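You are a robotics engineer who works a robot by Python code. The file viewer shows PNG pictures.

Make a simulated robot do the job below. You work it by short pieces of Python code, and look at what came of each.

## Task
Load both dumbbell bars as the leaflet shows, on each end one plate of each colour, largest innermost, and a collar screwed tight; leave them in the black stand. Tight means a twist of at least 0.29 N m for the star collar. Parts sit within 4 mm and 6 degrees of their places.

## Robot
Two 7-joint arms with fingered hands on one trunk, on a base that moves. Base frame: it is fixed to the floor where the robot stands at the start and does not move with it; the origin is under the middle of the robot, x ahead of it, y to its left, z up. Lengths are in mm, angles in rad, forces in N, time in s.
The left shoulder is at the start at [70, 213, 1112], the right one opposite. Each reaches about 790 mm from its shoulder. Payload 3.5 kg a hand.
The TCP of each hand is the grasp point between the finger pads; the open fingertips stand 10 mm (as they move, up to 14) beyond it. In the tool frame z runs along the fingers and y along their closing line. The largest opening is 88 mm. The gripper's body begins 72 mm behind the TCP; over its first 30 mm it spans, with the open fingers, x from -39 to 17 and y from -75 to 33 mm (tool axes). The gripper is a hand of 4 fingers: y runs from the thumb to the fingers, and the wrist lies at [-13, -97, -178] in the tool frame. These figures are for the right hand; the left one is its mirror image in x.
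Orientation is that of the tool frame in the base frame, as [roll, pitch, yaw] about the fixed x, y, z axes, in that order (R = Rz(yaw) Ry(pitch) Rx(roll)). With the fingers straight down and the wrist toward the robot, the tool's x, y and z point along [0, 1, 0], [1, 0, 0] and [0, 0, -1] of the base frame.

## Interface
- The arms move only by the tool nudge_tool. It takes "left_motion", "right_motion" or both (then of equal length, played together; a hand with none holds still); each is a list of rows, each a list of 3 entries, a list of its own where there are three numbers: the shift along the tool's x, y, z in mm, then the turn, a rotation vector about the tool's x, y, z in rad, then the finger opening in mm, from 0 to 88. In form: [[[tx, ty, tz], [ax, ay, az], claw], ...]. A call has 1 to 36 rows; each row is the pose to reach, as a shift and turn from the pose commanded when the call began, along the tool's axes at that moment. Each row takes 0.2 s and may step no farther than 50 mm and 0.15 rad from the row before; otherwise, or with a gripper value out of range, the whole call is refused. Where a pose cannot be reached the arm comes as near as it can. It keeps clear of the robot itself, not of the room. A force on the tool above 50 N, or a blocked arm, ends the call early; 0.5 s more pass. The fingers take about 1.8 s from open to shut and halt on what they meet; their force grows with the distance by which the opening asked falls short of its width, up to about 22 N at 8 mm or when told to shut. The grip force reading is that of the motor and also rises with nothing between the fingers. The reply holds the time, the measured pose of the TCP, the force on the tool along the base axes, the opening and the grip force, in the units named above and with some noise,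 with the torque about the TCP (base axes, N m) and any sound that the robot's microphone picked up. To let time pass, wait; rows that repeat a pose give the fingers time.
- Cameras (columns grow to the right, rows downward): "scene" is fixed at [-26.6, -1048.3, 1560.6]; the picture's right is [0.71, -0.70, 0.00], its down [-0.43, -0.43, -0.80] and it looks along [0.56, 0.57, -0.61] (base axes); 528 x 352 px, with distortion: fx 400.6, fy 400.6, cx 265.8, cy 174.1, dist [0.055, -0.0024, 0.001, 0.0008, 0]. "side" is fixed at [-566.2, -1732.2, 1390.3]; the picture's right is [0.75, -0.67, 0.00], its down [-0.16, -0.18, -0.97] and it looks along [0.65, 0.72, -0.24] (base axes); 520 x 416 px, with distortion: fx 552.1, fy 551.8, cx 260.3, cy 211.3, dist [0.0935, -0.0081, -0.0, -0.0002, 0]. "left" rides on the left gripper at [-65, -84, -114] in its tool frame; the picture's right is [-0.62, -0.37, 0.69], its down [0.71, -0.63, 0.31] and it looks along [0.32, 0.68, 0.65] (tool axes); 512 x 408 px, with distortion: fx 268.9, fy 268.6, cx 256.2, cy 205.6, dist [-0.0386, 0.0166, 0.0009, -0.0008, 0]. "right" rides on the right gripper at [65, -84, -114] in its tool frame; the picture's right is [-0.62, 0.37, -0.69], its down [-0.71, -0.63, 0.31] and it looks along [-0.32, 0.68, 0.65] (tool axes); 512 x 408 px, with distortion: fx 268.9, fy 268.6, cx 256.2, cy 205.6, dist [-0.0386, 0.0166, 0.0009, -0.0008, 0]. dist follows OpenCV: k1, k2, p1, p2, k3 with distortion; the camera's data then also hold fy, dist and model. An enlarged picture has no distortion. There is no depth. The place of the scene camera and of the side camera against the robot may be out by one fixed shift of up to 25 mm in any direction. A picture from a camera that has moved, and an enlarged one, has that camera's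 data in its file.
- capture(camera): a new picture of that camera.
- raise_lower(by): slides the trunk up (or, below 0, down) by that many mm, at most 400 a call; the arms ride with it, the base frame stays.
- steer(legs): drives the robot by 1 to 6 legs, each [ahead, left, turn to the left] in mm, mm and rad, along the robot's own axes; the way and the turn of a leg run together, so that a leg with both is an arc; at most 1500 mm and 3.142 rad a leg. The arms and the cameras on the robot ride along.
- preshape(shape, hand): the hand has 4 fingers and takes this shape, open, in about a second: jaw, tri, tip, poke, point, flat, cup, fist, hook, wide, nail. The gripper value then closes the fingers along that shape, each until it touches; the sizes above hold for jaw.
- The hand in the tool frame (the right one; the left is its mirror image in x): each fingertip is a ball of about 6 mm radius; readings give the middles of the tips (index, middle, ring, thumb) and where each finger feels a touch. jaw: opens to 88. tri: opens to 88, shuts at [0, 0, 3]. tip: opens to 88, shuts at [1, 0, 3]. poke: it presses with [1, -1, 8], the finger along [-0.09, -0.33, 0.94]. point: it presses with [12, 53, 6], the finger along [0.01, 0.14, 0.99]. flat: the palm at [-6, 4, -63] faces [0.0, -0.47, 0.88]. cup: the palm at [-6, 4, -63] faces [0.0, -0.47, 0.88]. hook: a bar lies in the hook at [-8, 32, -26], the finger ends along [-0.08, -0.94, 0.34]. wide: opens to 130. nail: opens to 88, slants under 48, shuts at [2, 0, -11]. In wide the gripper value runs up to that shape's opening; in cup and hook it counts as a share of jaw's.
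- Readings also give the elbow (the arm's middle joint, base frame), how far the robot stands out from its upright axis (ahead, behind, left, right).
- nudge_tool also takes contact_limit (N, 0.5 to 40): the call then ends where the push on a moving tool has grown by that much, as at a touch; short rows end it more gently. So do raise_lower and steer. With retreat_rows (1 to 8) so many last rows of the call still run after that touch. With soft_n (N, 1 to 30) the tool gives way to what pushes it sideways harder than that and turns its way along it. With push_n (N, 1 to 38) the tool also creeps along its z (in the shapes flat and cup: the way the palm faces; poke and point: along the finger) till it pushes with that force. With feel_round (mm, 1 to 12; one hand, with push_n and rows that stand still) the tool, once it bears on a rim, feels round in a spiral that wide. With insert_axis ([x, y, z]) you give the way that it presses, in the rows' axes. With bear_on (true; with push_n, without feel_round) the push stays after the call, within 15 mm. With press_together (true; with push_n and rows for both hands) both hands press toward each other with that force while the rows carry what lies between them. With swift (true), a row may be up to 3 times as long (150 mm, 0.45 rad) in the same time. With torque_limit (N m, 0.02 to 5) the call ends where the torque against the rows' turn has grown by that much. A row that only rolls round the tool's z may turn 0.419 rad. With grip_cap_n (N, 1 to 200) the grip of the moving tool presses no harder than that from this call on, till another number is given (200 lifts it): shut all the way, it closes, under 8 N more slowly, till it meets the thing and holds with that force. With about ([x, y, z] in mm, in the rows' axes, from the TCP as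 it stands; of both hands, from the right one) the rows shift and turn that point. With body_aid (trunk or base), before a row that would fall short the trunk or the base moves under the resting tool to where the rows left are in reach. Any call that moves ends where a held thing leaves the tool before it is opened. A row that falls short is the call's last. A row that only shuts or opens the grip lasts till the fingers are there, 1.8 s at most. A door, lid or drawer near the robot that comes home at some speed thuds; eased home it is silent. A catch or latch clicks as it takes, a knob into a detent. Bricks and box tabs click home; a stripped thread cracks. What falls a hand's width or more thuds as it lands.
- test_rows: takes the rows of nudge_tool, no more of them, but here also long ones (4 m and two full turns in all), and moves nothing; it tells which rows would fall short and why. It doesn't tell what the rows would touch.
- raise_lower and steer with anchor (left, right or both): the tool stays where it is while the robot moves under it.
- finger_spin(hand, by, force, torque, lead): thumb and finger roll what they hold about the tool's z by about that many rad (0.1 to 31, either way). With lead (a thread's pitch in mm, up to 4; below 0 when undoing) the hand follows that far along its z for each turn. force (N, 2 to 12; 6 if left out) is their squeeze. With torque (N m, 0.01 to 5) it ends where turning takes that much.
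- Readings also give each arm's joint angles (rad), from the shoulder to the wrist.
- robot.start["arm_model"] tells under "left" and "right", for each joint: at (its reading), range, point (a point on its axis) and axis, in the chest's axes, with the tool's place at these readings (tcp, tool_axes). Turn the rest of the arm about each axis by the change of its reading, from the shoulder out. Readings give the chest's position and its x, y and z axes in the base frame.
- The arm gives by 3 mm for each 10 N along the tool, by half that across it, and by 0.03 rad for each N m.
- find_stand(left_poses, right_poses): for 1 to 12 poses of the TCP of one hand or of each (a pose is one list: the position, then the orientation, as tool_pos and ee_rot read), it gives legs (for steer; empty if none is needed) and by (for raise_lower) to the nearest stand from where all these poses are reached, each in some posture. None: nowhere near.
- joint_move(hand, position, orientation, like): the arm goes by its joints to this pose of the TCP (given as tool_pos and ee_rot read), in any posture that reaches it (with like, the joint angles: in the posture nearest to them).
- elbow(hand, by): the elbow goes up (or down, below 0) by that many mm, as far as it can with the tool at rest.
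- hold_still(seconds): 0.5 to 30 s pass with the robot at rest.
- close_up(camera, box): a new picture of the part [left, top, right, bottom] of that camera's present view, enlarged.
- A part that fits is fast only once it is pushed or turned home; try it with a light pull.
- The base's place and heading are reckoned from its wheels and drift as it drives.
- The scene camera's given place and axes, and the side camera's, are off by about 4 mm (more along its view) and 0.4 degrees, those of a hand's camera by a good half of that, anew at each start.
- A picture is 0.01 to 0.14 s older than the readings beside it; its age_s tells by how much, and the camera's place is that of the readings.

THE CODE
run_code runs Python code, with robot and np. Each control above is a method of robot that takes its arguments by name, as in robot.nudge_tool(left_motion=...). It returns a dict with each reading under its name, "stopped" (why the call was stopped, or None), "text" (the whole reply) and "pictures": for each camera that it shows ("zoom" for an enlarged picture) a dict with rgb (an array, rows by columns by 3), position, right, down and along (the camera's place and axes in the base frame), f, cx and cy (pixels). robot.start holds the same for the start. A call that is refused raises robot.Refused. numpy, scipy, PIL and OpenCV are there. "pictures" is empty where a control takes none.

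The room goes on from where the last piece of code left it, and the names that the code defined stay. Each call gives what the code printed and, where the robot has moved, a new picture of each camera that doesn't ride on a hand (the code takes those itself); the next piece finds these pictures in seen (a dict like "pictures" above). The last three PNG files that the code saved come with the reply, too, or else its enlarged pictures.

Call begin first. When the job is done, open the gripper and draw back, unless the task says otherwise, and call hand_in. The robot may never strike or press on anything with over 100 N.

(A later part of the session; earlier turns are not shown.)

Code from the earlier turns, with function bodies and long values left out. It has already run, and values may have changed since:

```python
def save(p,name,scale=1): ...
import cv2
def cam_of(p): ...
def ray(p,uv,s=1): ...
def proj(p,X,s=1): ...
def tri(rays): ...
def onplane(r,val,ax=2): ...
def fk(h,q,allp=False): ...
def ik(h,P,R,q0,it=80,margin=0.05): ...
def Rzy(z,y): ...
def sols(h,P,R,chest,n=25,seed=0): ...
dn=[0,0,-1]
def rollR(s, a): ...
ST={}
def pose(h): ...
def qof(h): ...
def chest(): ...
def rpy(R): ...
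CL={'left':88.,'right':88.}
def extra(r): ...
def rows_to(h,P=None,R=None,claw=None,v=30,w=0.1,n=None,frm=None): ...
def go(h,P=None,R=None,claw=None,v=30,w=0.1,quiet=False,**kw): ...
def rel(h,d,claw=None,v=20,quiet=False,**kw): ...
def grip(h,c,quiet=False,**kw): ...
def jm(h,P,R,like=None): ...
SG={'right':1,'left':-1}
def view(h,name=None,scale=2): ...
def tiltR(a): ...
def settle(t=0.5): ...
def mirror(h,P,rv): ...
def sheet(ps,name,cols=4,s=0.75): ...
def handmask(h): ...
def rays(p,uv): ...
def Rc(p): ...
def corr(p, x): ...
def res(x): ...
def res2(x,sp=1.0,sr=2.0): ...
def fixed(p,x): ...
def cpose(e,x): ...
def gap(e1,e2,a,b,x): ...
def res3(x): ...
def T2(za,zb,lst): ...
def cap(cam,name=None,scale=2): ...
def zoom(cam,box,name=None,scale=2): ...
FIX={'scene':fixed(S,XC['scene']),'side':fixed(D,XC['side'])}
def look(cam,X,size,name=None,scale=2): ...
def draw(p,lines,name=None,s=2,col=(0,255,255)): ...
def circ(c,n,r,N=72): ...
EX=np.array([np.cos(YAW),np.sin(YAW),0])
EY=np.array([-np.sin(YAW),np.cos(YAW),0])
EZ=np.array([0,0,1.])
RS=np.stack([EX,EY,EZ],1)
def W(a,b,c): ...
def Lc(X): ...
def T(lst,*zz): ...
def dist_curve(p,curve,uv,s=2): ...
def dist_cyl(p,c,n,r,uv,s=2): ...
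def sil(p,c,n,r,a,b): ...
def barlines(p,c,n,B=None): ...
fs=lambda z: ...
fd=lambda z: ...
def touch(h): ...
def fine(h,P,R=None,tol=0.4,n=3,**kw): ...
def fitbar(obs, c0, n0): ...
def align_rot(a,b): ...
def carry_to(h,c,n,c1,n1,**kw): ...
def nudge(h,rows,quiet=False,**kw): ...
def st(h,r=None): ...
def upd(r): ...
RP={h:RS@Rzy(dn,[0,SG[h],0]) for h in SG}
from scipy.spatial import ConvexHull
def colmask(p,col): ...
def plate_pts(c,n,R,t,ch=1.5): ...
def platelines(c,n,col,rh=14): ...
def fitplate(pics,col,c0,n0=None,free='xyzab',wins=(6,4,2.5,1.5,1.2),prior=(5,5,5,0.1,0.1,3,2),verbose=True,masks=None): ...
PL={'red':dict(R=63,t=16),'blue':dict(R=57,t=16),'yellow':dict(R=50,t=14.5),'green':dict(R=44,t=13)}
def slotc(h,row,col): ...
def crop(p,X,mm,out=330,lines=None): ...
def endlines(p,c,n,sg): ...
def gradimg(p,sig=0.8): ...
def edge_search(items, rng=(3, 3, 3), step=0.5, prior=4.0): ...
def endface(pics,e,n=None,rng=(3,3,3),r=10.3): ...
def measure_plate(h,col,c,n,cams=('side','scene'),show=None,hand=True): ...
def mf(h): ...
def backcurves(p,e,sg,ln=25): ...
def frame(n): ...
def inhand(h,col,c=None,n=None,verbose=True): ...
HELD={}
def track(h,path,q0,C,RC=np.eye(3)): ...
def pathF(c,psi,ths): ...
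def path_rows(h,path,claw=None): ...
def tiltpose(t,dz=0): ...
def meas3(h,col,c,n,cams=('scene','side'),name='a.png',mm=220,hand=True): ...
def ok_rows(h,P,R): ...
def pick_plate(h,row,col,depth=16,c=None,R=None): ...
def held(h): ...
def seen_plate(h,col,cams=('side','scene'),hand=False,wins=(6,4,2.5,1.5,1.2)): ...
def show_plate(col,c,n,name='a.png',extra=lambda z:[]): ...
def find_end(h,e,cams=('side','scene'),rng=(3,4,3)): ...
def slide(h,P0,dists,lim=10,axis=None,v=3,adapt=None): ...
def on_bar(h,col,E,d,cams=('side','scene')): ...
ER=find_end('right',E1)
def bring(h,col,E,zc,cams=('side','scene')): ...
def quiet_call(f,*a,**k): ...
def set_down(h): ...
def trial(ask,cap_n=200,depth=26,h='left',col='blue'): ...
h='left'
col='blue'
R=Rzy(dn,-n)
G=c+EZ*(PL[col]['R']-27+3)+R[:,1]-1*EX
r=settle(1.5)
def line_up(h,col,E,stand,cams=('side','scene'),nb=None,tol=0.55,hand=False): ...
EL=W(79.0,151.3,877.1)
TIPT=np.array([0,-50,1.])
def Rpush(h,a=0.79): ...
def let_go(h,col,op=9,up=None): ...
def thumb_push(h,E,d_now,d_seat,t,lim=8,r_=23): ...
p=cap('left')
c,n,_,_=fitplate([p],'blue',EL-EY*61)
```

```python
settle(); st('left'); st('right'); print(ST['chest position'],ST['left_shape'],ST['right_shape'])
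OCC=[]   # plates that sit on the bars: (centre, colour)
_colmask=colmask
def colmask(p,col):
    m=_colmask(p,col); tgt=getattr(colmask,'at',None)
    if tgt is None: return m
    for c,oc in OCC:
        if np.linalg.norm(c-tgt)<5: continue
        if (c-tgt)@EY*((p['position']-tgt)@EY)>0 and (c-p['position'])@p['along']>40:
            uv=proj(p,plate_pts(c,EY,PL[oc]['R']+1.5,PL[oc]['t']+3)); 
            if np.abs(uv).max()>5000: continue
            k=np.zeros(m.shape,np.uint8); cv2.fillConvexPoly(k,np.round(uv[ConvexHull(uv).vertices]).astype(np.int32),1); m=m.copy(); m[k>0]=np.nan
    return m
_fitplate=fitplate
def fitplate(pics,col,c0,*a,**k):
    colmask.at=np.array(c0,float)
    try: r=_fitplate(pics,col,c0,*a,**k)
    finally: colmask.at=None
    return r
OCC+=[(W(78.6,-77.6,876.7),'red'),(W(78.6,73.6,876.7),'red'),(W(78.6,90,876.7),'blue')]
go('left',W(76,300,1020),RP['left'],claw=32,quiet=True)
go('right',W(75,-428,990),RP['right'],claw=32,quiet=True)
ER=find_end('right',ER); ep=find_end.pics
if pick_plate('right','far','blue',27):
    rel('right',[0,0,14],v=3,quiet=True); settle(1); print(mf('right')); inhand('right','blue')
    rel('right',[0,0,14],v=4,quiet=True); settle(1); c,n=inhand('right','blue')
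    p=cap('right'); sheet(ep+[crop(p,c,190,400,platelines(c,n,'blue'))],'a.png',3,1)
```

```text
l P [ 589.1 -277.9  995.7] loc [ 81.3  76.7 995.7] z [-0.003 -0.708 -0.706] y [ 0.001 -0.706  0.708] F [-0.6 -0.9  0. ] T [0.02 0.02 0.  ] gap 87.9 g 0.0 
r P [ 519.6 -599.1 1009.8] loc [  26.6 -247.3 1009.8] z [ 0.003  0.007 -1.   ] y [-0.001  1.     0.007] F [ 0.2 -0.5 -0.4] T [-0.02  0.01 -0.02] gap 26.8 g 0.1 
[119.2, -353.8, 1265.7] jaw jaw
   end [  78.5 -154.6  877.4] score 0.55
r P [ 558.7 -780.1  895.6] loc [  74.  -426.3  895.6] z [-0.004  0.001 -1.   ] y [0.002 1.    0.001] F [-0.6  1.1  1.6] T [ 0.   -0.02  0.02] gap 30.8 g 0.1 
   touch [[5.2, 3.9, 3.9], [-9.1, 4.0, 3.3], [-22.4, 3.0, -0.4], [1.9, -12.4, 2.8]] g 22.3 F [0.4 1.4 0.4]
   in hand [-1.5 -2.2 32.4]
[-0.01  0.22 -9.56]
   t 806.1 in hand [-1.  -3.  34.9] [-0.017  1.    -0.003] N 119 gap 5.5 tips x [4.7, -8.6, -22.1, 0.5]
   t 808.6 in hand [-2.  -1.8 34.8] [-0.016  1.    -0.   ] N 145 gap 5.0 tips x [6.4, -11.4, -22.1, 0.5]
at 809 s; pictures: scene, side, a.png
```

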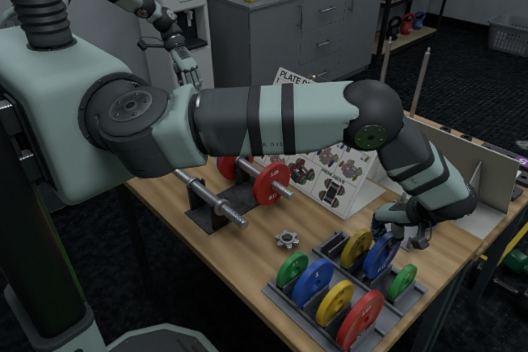

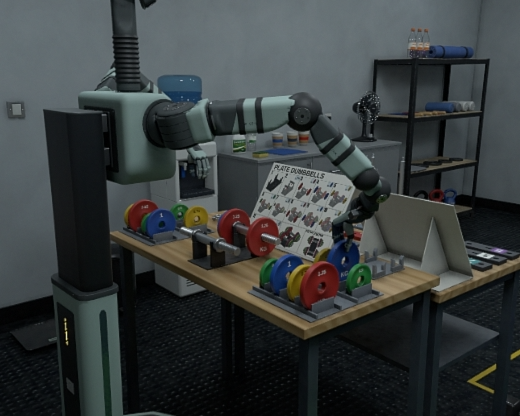

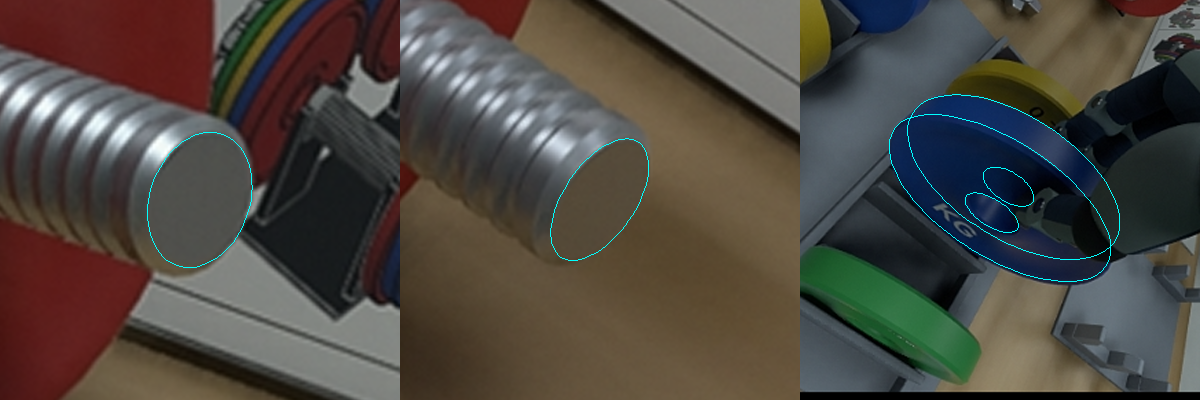

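```python
def bring(h,col,E,zc,cams=('side','scene'),hand=False):
    c,n=held(h); le=Lc(E); s=-SG[h]
    go(h,pose(h)[0]+EZ*(zc-c[2]),v=7,quiet=True); settle(); c,n=inhand(h,col)
    if PL[col]['R']-HELD[h][0][2]+3<7: print('SLIPPING'); return False
    carry_to(h,c,n,W(le[0],s*225,zc),n,v=12,quiet=True); c,n=held(h)
    carry_to(h,c,n,E+s*EY*30,n+(EY-n)*0.7,v=9,w=0.03,quiet=True); settle(0.8); c,n=inhand(h,col)
    return line_up(h,col,E,PL[col]['t']/2+8,cams,hand=hand)
def put_on(h,col,E,dmax,wt):
    c,n=held(h); P0=pose(h)[0]+(E-c); t=PL[col]['t']
    return slide(h,P0,[-t/2-2,-t/2+3,0]+list(np.linspace(0,dmax,int(np.ceil(dmax/8))+1)[1:]),adapt=wt)
if bring('right','blue',ER,973):
    ok=put_on('right','blue',ER,20,9.8)
c,n=seen_plate('right','blue'); show_plate('blue',c,n)
```

```text
t 813.1 in hand [-0.7 -3.1 34.5] [-0.015  1.     0.002] N 157 gap 4.0 tips x [4.9, -9.6, -22.1, 0.5]
   t 822.9 in hand [-0.3 -5.2 35.2] [-0.015  1.    -0.003] N 160 gap 3.7 tips x [5.2, -9.0, -24.9, 0.9]
   seen [  77.7 -188.2  876.3] [ 0.004  1.    -0.007] [112, 143] in hand [-0.6 -6.1 35. ]
   seen [  78.2 -171.2  878.2] [ 0.009  1.    -0.007] [112, 145] in hand [-0.5 -6.5 35. ]
   seen [  78.9 -170.4  877.3] [ 0.009  1.    -0.006] [113, 145] in hand [-0.9 -5.7 34.5]
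   slide -10:-0.0,0.3,-9.9 | -5:-0.4,-0.4,-9.7 | 0:-0.4,-7.3,-3.5
   seen [  78.1 -160.   877.4] [-0.005  0.999 -0.049] [109, 151] in hand [ 0.1 -8.4 36.2]
at 831 s; pictures: scene, side, a.png
```

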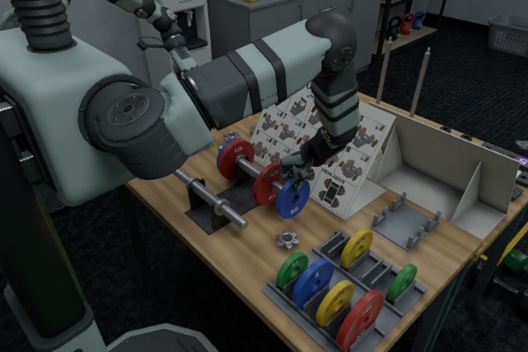

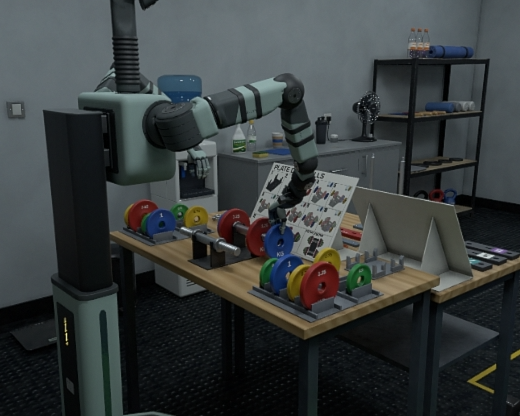

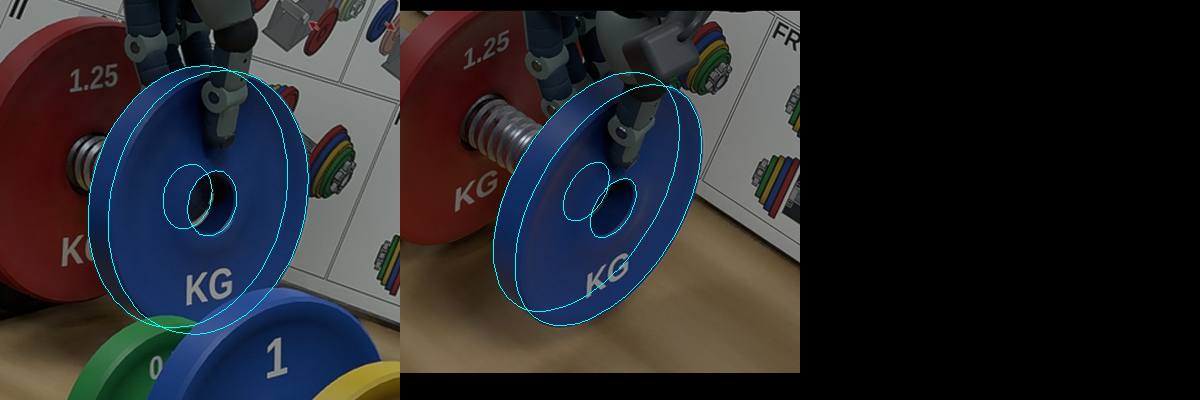

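```python
def step(h,d,**kw):
    R=pose(h)[1]; n=max(1,int(np.ceil(np.linalg.norm(d)/3))); v=R.T@np.array(d,float)
    return quiet_call(nudge,h,[[(v*k/n).tolist(),[0,0,0],float(CL[h])] for k in range(1,n+1)],True,**kw)
def feed(h,P0,dmax,wt,stepmm=4,big=7,fmax=9,verbose=True):
    # advance along the bar till the TCP is dmax past P0, giving way to side forces
    ax=EY*SG[h]; log=[]; stuck=0
    for i in range(40):
        F=mf(h); d=(pose(h)[0]-P0)@ax; fa=-F[1]*SG[h]; fz=F[2]+wt*0.85
        log.append(f"{d:.0f}:{F[0]:.1f},{fa:.1f},{fz:.1f}")
        if d>=dmax-0.8 and fa<5: break
        lat=EZ*np.clip(fz*0.2,-1.2,1.2)*(abs(fz)>1.6)+EX*np.clip(F[0]*0.3,-1,1)*(abs(F[0])>1)
        if fa>4.5:
            stuck+=1; adv=-1.0 if fa>fmax-2 else 0
            if stuck>6 or d>=dmax-0.8: print('   feed stuck',' | '.join(log)); return False
        else: adv=min(dmax-d,stepmm if d<6 else big)
        r=step(h,lat+ax*adv,contact_limit=fmax); settle()
    else: print('   feed long',' | '.join(log)); return False
    if verbose: print('   feed',' | '.join(log))
    return True
P0=slide.P0+EY*1.5
ok=feed('right',P0,21,9.8)
c,n=seen_plate('right','blue'); show_plate('blue',c,n)
```

```text
feed -4:-0.4,7.3,4.8 | -4:-0.4,6.0,2.9 | -1:0.1,-1.2,2.3 | 2:-0.5,-0.2,-1.2 | 7:0.0,0.2,-1.3 | 13:-0.3,0.1,-1.9 | 21:-0.3,0.4,1.1
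   seen [  77.9 -133.1  877.2] [ 0.009  1.    -0.006] [146, 144] in hand [-0.  -6.8 35.7]
at 840 s; pictures: scene, side, a.png
```

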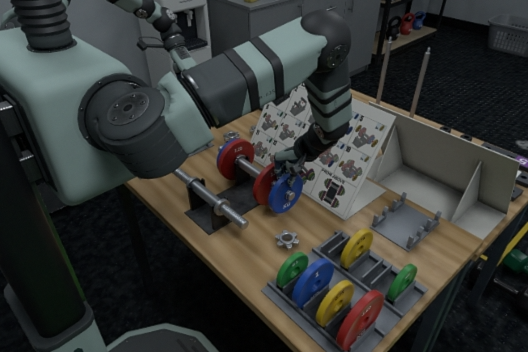

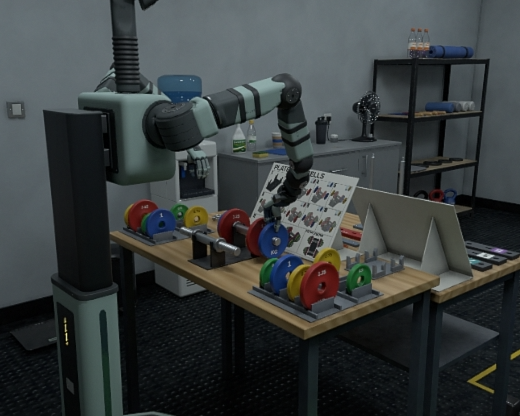

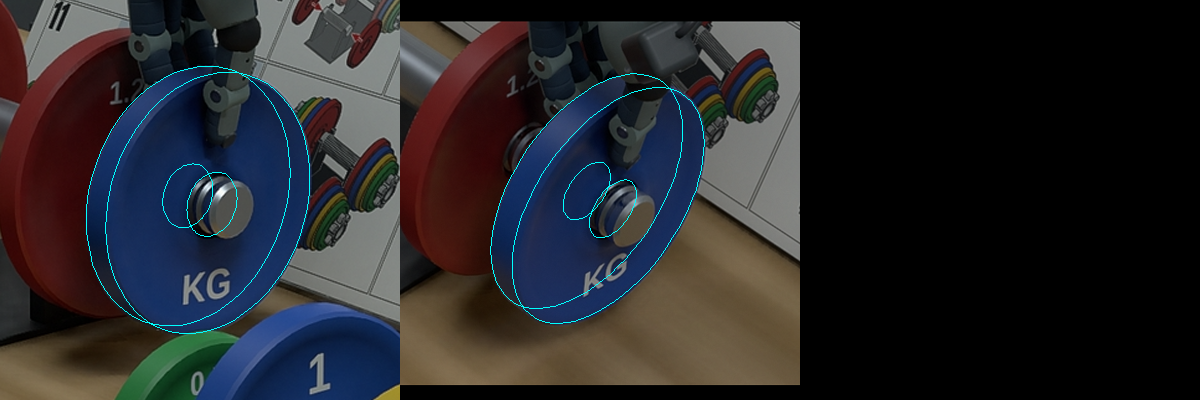

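```python
let_go('right','blue'); thumb_push('right',ER,21,60.9,16)
ER=find_end('right',ER)
c,n=on_bar('right','blue',ER,61); OCC.append((c,'blue')); pics=[crop(z,c,190,400,platelines(c,n,'blue')) for z in seen_plate.pics]
go('right',W(75,-368,985),RP['right'],claw=31,quiet=True)
if pick_plate('right','far','yellow',18):
    rel('right',[0,0,14],v=3,quiet=True); settle(1); print(mf('right')); c,n=inhand('right','yellow')
    p=cap('right'); pics.append(crop(p,c,170,400,platelines(c,n,'yellow')))
sheet(pics,'a.png',3,1)
```

```text
push: tip d 39.1 (seat 45.9) r 24.3 F [ 0.3 -2.9 -1.4]  [None, None, None, [-0.6, -44.6, 4.8]]
   push: tip d 49.6 (seat 45.9) r 24.8 F [-0.6 -7.7  0.8]  [None, None, None, [-0.7, -48.2, 3.4]]
   end [  78.5 -154.6  877.4] score 0.55
   on bar blue [ 77.8 -94.3 877.3] [ 0.011  1.    -0.016] [164, 159] from end 60.3
r P [ 559.6 -721.1  890.7] loc [  72.2 -367.4  890.7] z [ 0.002  0.003 -1.   ] y [0.002 1.    0.003] F [-0.7 -0.4 -0.6] T [-0.01 -0.02 -0.01] gap 31.0 g 0.0 
   touch [[5.4, 5.1, 4.2], [-8.8, 3.5, 3.0], [-22.9, 3.0, 0.1], [0.8, -11.3, 1.3]] g 22.0 F [0.4 1.  0.1]
   in hand [-3.3 -1.1 34.1]
[-0.263  0.268 -7.87 ]
   t 880.6 in hand [-1.2 -4.3 31.6] [-0.047  0.999 -0.004] N 126 gap 5.4 tips x [4.3, -8.8, -22.4, -0.4]
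at 881 s; pictures: scene, side, a.png
```

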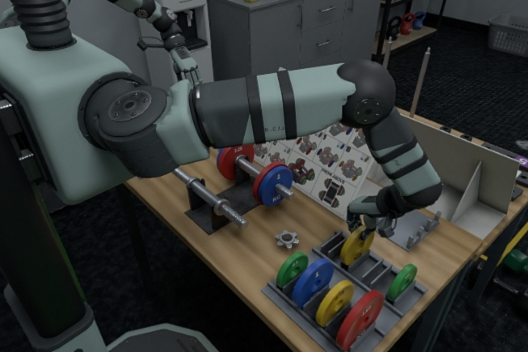

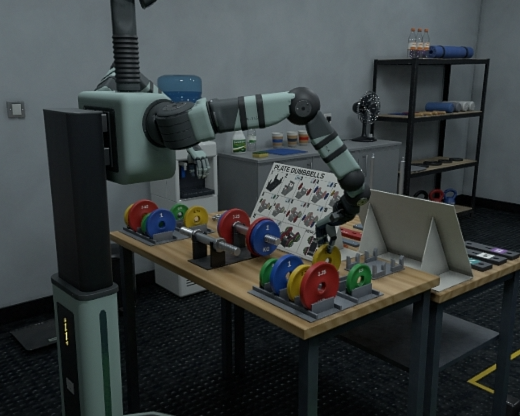

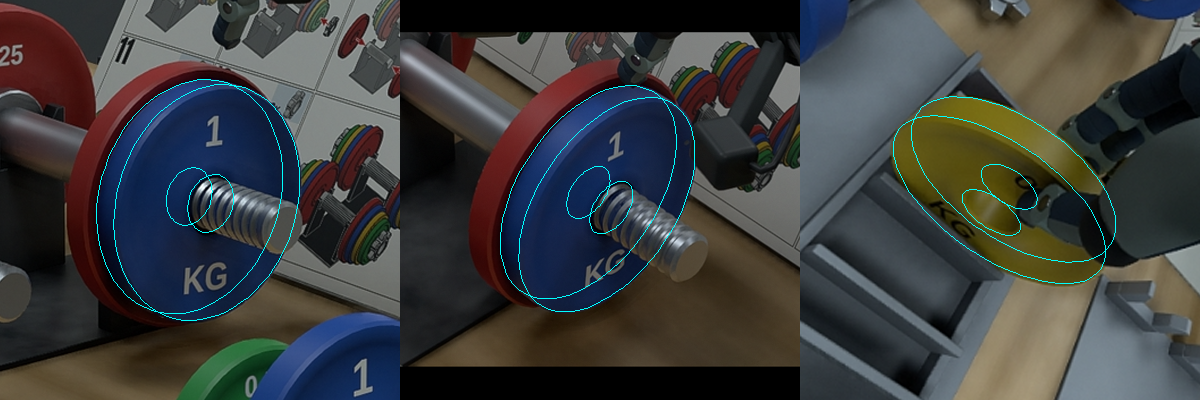

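```python
def put_on(h,col,E,dmax,wt,**k):
    c,n=held(h); P0=pose(h)[0]+(E-c); put_on.P0=P0
    return feed(h,P0,dmax,wt,**k)
ok=False
if bring('right','yellow',ER,906):
    zz=seen_plate.pics; fitplate(zz,'yellow',held('right')[0],free='xyzabRt')
    ok=put_on('right','yellow',ER,12,7.4)
if ok:
    for i in range(8):
        step('right',EY*2,contact_limit=4); r=settle(); d=(pose('right')[0]-put_on.P0)@EY
        print(round(d,1),mf('right').round(1),r.get('right_touch'))
        if -mf('right')[1]>3: break
c,n=seen_plate('right','yellow'); show_plate('yellow',c,n)
```

```text
t 883.0 in hand [-1.5 -5.1 32.4] [-0.05   0.999  0.012] N 150 gap 5.7 tips x [4.7, -9.0, -22.4, -0.4]
   t 889.8 in hand [-0.2 -3.9 32.5] [-0.054  0.998  0.013] N 154 gap 5.7 tips x [4.7, -8.5, -22.4, -0.4]
   seen [  77.8 -186.2  876.8] [ 0.056  0.998 -0.006] [125, 146] in hand [ 0.6 -4.7 33.7]
   seen [  76.9 -170.3  877.8] [0.009 1.    0.002] [133, 148] in hand [ 0.9 -6.9 33.8]
   seen [  76.9 -169.6  877.1] [0.012 1.    0.006] [135, 148] in hand [ 2.7 -6.7 33.2]
   seen [  78.8 -170.3  877.2] [0.007 1.    0.012] [132, 147] in hand [ 3.5 -5.9 32.8]
yellow loc [  81.7 -167.4  874.8] n [-0.022  1.     0.008] R 50.9 t 15.8 N [123, 146] med 0.09
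   feed -16:-0.2,-0.1,-0.8 | -11:0.2,-0.0,-1.1 | -7:-0.2,1.9,-0.1 | -5:-0.1,4.8,2.9 | -5:-0.7,4.8,2.4 | -3:-0.6,3.6,1.6 | -2:-0.2,5.6,3.8 | 2:-0.7,-0.7,1.2 | 5:-0.1,0.3,2.7 | 11:-1.1,0.5,2.0 | 11:-0.9,-0.1,-0.4 | 12:-0.9,0.2,-0.2
12.9 [ 0.2 -1.7 -4.8] [[4.1, 5.0, 2.6], [-8.8, 2.5, 2.8], [-22.8, 0.9, -0.4], [0.4, -11.0, 3.0]]
13.9 [ 0.1 -3.4 -5.6] [[3.6, 3.8, 3.7], [-9.7, 3.2, 2.9], [-23.4, 0.9, -0.2], [0.0, -11.5, 2.8]]
   seen [  77.4 -141.4  876.5] [ 0.095  0.994 -0.053] [167, 141] in hand [ 4.4 -6.8 37.6]
at 911 s; pictures: scene, side, a.png
```

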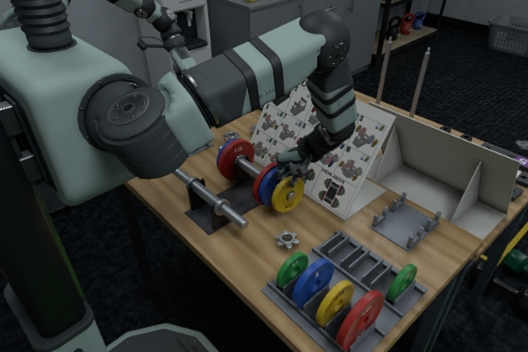

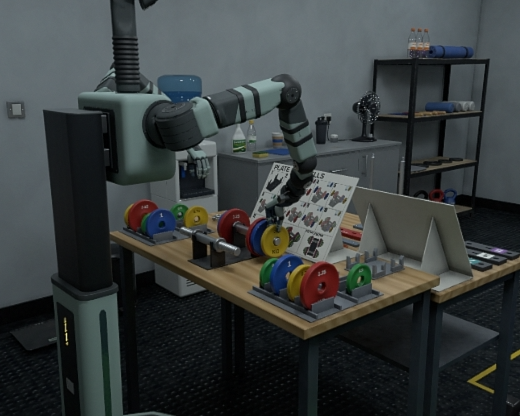

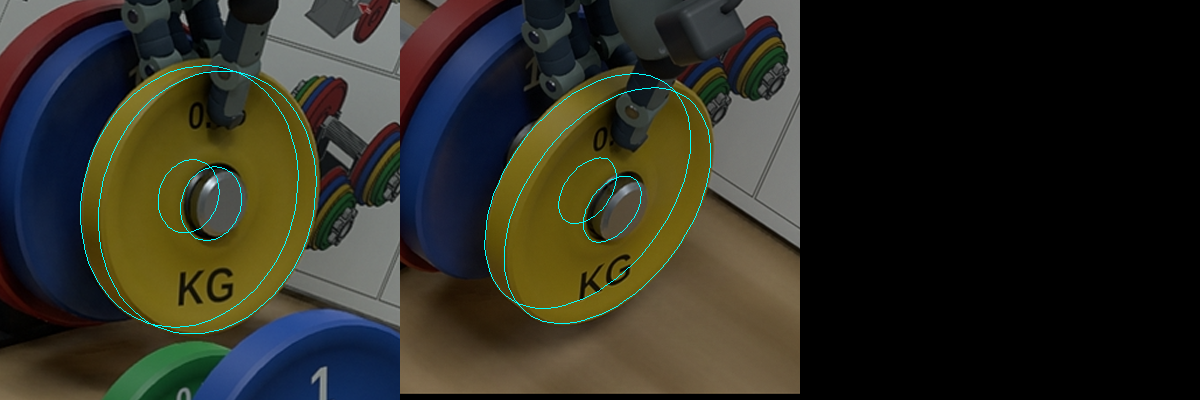

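```python
grip('right',23,quiet=True); r=settle(); print(mf('right'),r.get('right_touch'),r['right_fingertips'])
P,R=pose('right'); print('TCP d',(P-ER)@EY,'r',P[2]-ER[2])
z=look('left',ER+EY*30+EZ*40,120,'b.png',1.5)
for i in range(6):
    step('right',EY*2,contact_limit=3); r=settle(); d=(pose('right')[0]-ER)@EY
    print(round(d,1),mf('right').round(1),r.get('right_touch'))
    if -mf('right')[1]>4: break
step('right',-EY*3); settle()
P,R=pose('right'); r=go('right',[P[0],P[1],958],v=7,contact_limit=6,quiet=True)
thumb_push('right',ER,13,45.3,15)
zz=[look(cam,ER+EY*45,135) for cam in('side','scene')]
c,n,_,_=fitplate(zz,'yellow',ER+EY*45-EZ*0.5); fitplate(zz,'yellow',ER+EY*45-EZ*0.5,free='yabRt')
sheet([crop(z,c,150,500,platelines(c,n,'yellow')) for z in zz],'a.png',2,1)
```

```text
[ 1.137 -9.268  1.29 ] [None, [-10.2, 42.5, -17.7], None, None] [[4.5, 17.7, 4.1], [-8.7, 20.0, 4.1], [-22.2, 18.6, 0.9], [0.1, -17.7, 1.9]]
TCP d 14.31019954034383 r 37.600000000000136
15.3 [ 0.4 -5.4  3.1] [None, [-10.0, 42.0, -15.9], None, None]
   push: tip d 21.3 (seat 30.8) r 21.3 F [-0.2 -2.2 -0.8]  [None, None, None, [0.1, -46.3, 5.2]]
   push: tip d 36.1 (seat 30.8) r 23.4 F [-0.6 -5.2 -1.6]  [None, None, None, [0.0, -49.6, 3.9]]
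yellow loc [  76.6 -109.5  876.7] n [ 0.033  0.999 -0.032] R 50.0 t 14.5 N [166, 141] med 0.41
yellow loc [  78.5 -107.8  876.9] n [-0.029  1.     0.005] R 50.9 t 18.3 N [165, 140] med 0.21
at 937 s; pictures: scene, side, b.png, a.png
```

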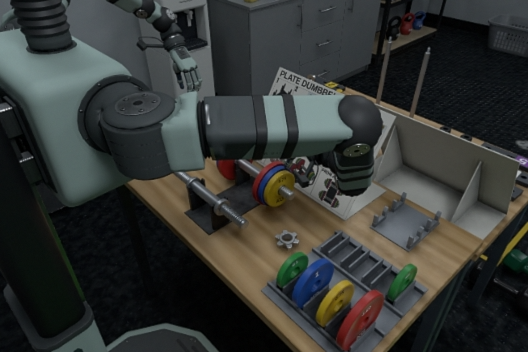

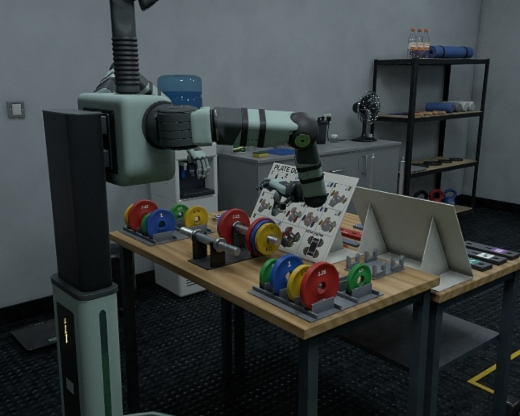

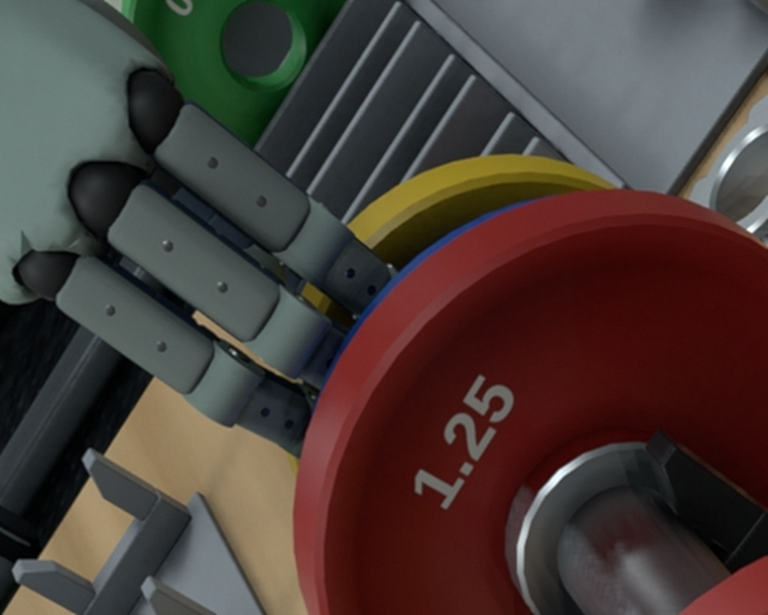

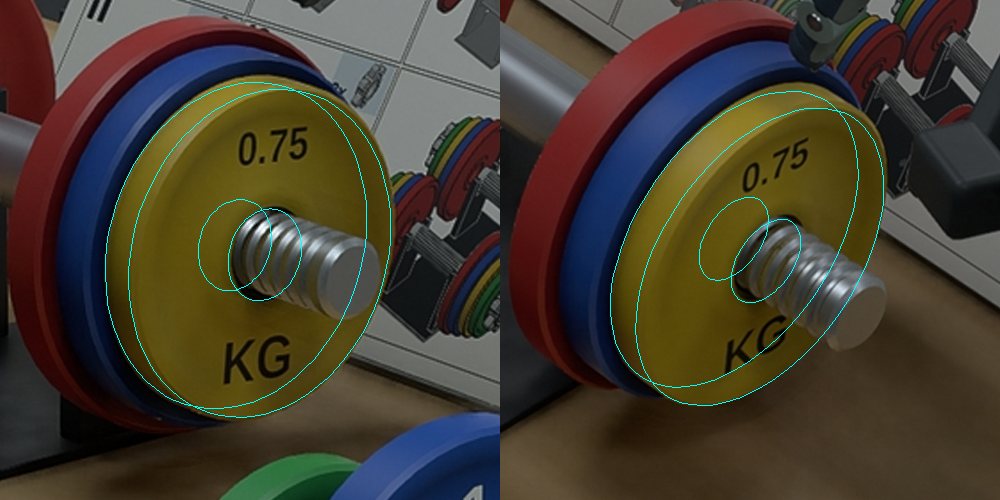

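```python
OCC.append((W(78.5,-109.3,876.8),'yellow'))
Pt=np.array([540,-620,1030.]); v=Pt-FIX['side']['position']; v/=np.linalg.norm(v)
xt=-v; zt=np.array([0,0,-1.]); zt=zt-xt*(zt@xt); zt/=np.linalg.norm(zt); Rv=np.stack([xt,np.cross(zt,xt),zt],1)
go('right',Pt,Rv,claw=30,quiet=True); out=[]
for op in (10,19):
    grip('right',op,quiet=True); settle(1); P,R=pose('right'); z=look('side',P+R@np.array([0,0,-25]),100)
    L=[np.array([P+R@[0,y,zz] for zz in(-60,15)]) for y in range(-40,51,10)]+[np.array([P+R@[0,y,zz] for y in(-40,50)]) for zz in range(-60,11,10)]
    out.append(crop(z,P+R@np.array([0,5,-22]),105,700,L+[[P+R@np.array(t)] for t in ST['right_fingertips']])); print(ST['right_finger_gap'],ST['right_fingertips'])
sheet(out,'a.png',2,1)
```

```text
9.8 [[5.5, 11.2, 3.7], [-9.1, 11.6, 2.9], [-23.5, 10.7, -0.6], [-1.0, -11.7, 2.6]]
18.5 [[5.6, 14.9, 4.2], [-8.5, 15.0, 2.4], [-23.3, 15.4, 0.5], [-0.7, -16.2, 1.3]]
at 946 s; pictures: scene, side, a.png
```

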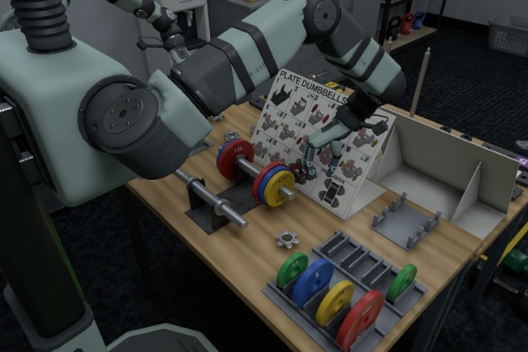

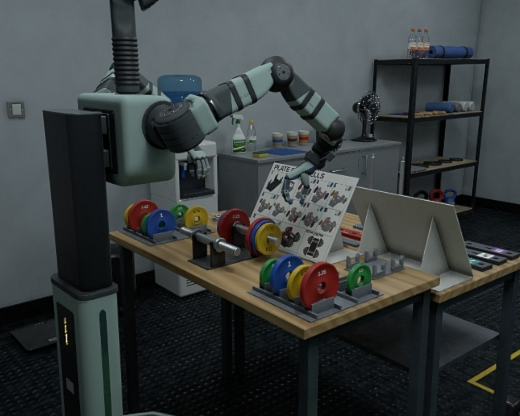

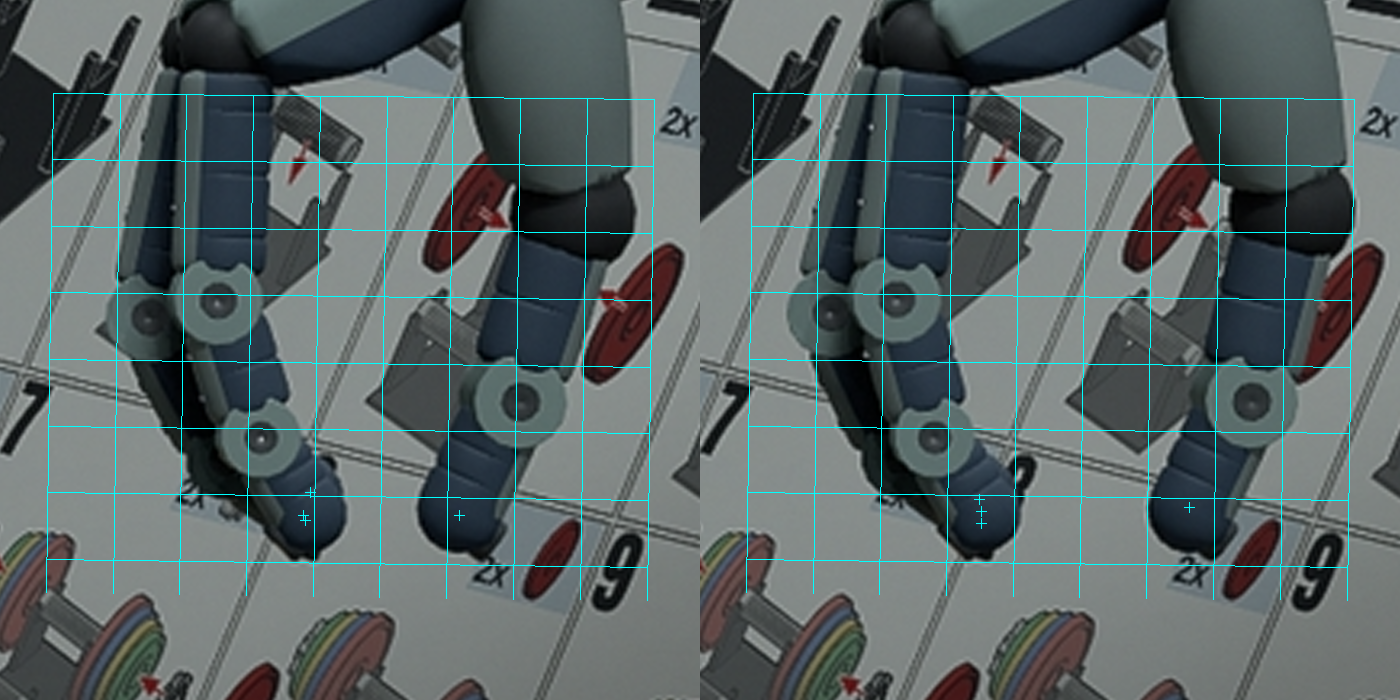

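```python
PL['yellow']=dict(R=51,t=15.3); PL['green']=dict(R=44.4,t=13.6)
def pick_plate(h,row,col,depth=16,a=0,dx=-2,c=None):
    # depth: of the fingertips' middles under the plate's top; a: lean of the hand
    c=slotc(h,row,col) if c is None else c; R=Rpush(h,a); s=SG[h]; t=PL[col]['t']
    mid=c+EZ*(PL[col]['R']-depth-(t/2+6)*np.tan(a))+dx*EX; G=mid-R@np.array([0,-1.0,3]); op=(t+12)/np.cos(a)+4
    top=np.array([G[0],G[1],max(c[2]+PL[col]['R']+28,958)])
    go(h,top,R,claw=op,quiet=True); settle(); go(h,[G[0],G[1],c[2]+PL[col]['R']+20],R,v=10,quiet=True,contact_limit=5); settle()
    r=go(h,G,R,v=8,contact_limit=5,quiet=True); settle()
    if r['stopped']: return False
    for k in range(3):
        quiet_call(fine,h,G,R,tol=0.9,n=2,contact_limit=5)
        grip(h,0,quiet=True); r=settle(1.5); tc=r.get(h+'_touch'); print('   touch',tc,'g',r[h+'_grasp_force'],'F',mf(h).round(1))
        tips=np.array(r[h+'_fingertips'])
        if tc and tc[0] and tc[3] and abs(tips[0,0]-4.7*s)<4.5 and abs(tips[3,0])<4 and r[h+'_grasp_force']>19: break
        print('   regrasp'); grip(h,op,quiet=True); settle()
    else: return False
    P,R=pose(h); HELD[h]=(R.T@(c-P),R.T@EY); print('   in hand',HELD[h][0].round(1),HELD[h][1].round(3)); return True
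def park_right():
    go('right',[520,-600,1010],RP['right'],claw=32,quiet=True)
    if ST['right_elbow'][2]<1420: upd(robot.elbow(hand='right',by=float(1435-ST['right_elbow'][2])))
park_right()
h='left'; col='yellow'
if pick_plate(h,'far',col,15,a=0.2,dx=-4):
    rel(h,[0,0,14],v=3,quiet=True); settle(1); print(mf(h)); inhand(h,col)
    rel(h,[0,0,34],v=4,quiet=True); settle(1); c,n=inhand(h,col); print(Lc(c),RS.T@n)
    c,n=seen_plate(h,col,cams=('side',),hand=True); show_plate(col,c,n)
```

```text
touch [[-7.9, 5.3, 3.1], [8.2, 4.2, 3.4], [22.5, 4.0, -0.9], [-1.3, -11.0, 2.8]] g 22.0 F [0.7 0.2 0.2]
   in hand [ 4.7 -7.6 37. ] [-0.    -0.981 -0.194]
[-0.215  0.541 -7.65 ]
   t 962.7 in hand [ 5.1 -8.6 38.3] [-0.033 -0.987 -0.158] N 119 gap 6.1 tips x [-7.1, 8.8, 22.6, -0.7]
   t 966.4 in hand [ 4.7 -8.9 39.1] [-0.095 -0.987 -0.132] N 149 gap 5.3 tips x [-4.4, 8.6, 22.9, -1.1]
[ 73.634 310.131 903.279] [-0.094  0.993 -0.065]
   seen [ 73.5 310.5 902.7] [-0.099  0.993 -0.065] [150, 148] in hand [ 4.6 -9.3 39.5]
at 966 s; pictures: scene, side, a.png
```

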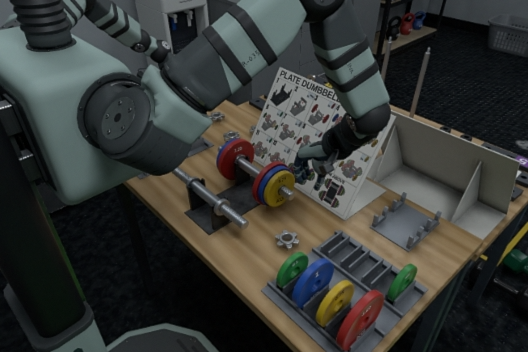

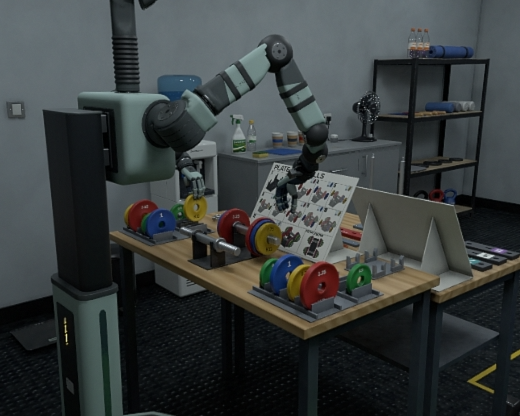

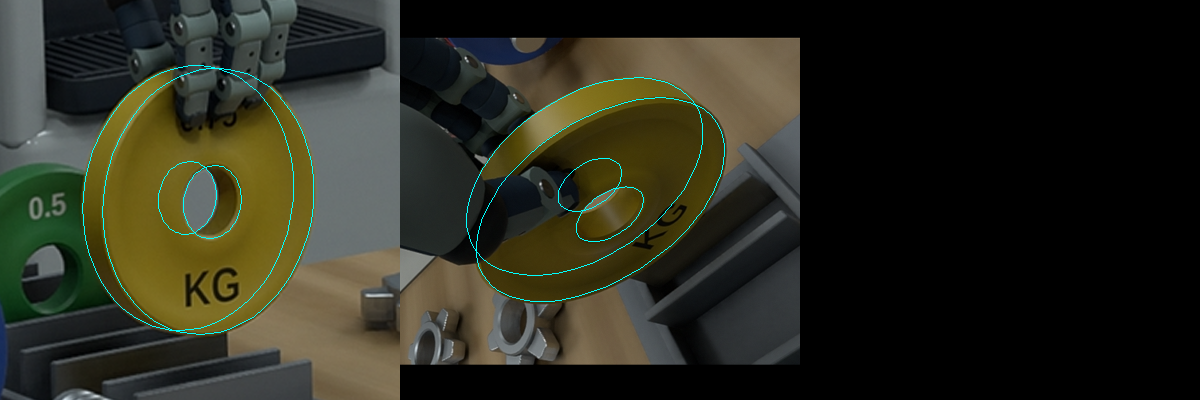

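```python
import inspect
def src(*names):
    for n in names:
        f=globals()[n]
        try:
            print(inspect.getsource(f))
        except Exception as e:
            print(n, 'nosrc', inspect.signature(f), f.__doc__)
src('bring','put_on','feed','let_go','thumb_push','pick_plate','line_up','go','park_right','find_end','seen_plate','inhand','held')
print(HELD)
```

```text
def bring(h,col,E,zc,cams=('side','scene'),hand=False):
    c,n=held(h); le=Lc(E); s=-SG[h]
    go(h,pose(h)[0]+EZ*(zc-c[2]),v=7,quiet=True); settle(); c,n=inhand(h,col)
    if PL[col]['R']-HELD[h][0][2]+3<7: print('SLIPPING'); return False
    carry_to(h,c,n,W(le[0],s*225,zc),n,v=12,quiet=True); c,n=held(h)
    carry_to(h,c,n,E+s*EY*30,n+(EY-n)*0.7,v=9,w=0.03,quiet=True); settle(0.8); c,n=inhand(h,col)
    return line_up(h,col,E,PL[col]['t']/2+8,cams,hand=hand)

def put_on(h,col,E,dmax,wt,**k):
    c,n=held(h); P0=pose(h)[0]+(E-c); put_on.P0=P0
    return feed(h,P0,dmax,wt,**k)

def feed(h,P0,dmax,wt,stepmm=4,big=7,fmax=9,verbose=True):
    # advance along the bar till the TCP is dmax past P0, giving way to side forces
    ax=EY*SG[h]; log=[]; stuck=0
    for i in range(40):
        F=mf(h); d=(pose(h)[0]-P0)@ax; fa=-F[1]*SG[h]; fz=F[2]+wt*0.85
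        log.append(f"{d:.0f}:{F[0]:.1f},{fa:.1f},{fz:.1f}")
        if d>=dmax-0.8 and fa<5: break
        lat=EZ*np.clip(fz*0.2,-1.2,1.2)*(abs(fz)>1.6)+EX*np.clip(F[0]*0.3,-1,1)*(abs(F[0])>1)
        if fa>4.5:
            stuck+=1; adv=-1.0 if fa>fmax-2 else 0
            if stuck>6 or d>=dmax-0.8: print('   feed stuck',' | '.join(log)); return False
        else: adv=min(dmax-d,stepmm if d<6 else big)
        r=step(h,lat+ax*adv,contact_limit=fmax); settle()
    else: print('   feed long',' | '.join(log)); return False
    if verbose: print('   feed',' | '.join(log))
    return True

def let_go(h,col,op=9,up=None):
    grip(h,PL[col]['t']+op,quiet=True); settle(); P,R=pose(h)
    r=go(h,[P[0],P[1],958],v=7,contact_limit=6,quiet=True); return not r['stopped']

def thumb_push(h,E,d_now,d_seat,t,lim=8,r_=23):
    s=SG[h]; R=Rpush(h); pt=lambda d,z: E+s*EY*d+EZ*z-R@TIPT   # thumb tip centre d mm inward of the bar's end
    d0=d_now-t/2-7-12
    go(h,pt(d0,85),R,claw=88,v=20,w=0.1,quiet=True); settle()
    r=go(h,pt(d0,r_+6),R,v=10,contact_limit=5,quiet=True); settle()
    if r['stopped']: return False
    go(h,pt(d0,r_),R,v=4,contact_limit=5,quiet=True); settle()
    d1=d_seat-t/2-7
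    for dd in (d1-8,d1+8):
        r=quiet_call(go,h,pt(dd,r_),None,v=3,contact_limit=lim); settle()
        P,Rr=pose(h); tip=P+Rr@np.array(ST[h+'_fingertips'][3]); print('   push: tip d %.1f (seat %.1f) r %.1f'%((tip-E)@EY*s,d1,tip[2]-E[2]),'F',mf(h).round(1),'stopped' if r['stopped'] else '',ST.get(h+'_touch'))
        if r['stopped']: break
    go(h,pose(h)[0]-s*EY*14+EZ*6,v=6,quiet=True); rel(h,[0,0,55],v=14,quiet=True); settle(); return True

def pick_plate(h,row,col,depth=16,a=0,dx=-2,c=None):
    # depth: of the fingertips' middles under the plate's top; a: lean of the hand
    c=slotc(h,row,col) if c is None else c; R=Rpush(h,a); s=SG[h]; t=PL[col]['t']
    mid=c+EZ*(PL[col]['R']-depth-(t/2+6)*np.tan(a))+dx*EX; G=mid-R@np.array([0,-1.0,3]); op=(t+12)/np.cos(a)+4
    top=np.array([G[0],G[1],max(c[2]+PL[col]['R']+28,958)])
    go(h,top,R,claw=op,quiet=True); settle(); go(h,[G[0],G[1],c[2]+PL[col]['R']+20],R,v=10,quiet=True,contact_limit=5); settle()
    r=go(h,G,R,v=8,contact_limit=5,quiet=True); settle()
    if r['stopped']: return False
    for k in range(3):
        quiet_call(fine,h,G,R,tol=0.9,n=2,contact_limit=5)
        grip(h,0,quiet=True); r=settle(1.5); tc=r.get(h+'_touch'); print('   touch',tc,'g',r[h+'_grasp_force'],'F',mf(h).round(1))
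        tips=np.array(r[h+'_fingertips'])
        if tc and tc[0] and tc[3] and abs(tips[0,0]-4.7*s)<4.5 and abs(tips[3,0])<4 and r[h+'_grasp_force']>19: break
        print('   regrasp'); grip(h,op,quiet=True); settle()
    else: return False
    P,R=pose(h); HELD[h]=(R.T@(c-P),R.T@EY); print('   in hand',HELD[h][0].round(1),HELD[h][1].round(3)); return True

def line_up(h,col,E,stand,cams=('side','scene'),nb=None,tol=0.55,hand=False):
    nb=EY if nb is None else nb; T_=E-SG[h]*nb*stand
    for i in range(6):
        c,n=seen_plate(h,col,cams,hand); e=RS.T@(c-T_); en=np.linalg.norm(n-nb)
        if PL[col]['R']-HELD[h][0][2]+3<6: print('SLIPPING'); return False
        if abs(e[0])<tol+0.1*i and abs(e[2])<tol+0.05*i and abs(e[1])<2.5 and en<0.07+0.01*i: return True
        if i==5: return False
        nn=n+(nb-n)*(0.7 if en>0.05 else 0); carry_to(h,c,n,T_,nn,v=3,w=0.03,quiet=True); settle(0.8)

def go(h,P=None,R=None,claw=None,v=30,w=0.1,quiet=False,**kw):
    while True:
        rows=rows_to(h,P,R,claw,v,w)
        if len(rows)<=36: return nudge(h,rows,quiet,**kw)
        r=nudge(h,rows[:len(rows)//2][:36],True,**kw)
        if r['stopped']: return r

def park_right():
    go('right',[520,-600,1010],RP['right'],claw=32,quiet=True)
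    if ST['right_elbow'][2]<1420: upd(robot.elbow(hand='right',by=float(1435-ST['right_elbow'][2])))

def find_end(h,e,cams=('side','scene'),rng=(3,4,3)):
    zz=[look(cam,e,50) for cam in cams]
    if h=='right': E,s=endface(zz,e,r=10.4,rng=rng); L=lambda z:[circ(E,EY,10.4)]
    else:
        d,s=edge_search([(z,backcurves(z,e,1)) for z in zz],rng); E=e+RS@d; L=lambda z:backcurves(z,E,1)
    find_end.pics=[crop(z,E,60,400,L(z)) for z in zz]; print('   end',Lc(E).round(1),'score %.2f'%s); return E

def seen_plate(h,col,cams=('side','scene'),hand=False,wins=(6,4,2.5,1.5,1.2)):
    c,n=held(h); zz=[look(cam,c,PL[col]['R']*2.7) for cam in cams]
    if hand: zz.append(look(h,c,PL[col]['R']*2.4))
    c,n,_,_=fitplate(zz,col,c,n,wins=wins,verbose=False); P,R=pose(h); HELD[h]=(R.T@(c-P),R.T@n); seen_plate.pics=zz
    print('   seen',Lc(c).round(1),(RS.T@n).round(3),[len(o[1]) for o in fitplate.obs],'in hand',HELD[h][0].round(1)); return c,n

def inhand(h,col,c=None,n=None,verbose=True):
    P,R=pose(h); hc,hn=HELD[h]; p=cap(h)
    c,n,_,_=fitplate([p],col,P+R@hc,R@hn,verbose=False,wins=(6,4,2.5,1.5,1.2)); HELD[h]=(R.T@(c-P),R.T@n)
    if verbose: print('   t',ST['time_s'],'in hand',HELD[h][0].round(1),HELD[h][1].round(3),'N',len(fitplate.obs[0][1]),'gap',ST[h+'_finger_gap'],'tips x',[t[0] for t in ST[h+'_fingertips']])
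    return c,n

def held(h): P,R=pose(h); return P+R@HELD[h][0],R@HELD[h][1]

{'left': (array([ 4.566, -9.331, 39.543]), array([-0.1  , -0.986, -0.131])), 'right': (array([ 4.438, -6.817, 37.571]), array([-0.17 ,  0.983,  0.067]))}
at 966 s; pictures: none, as the robot has not moved
```

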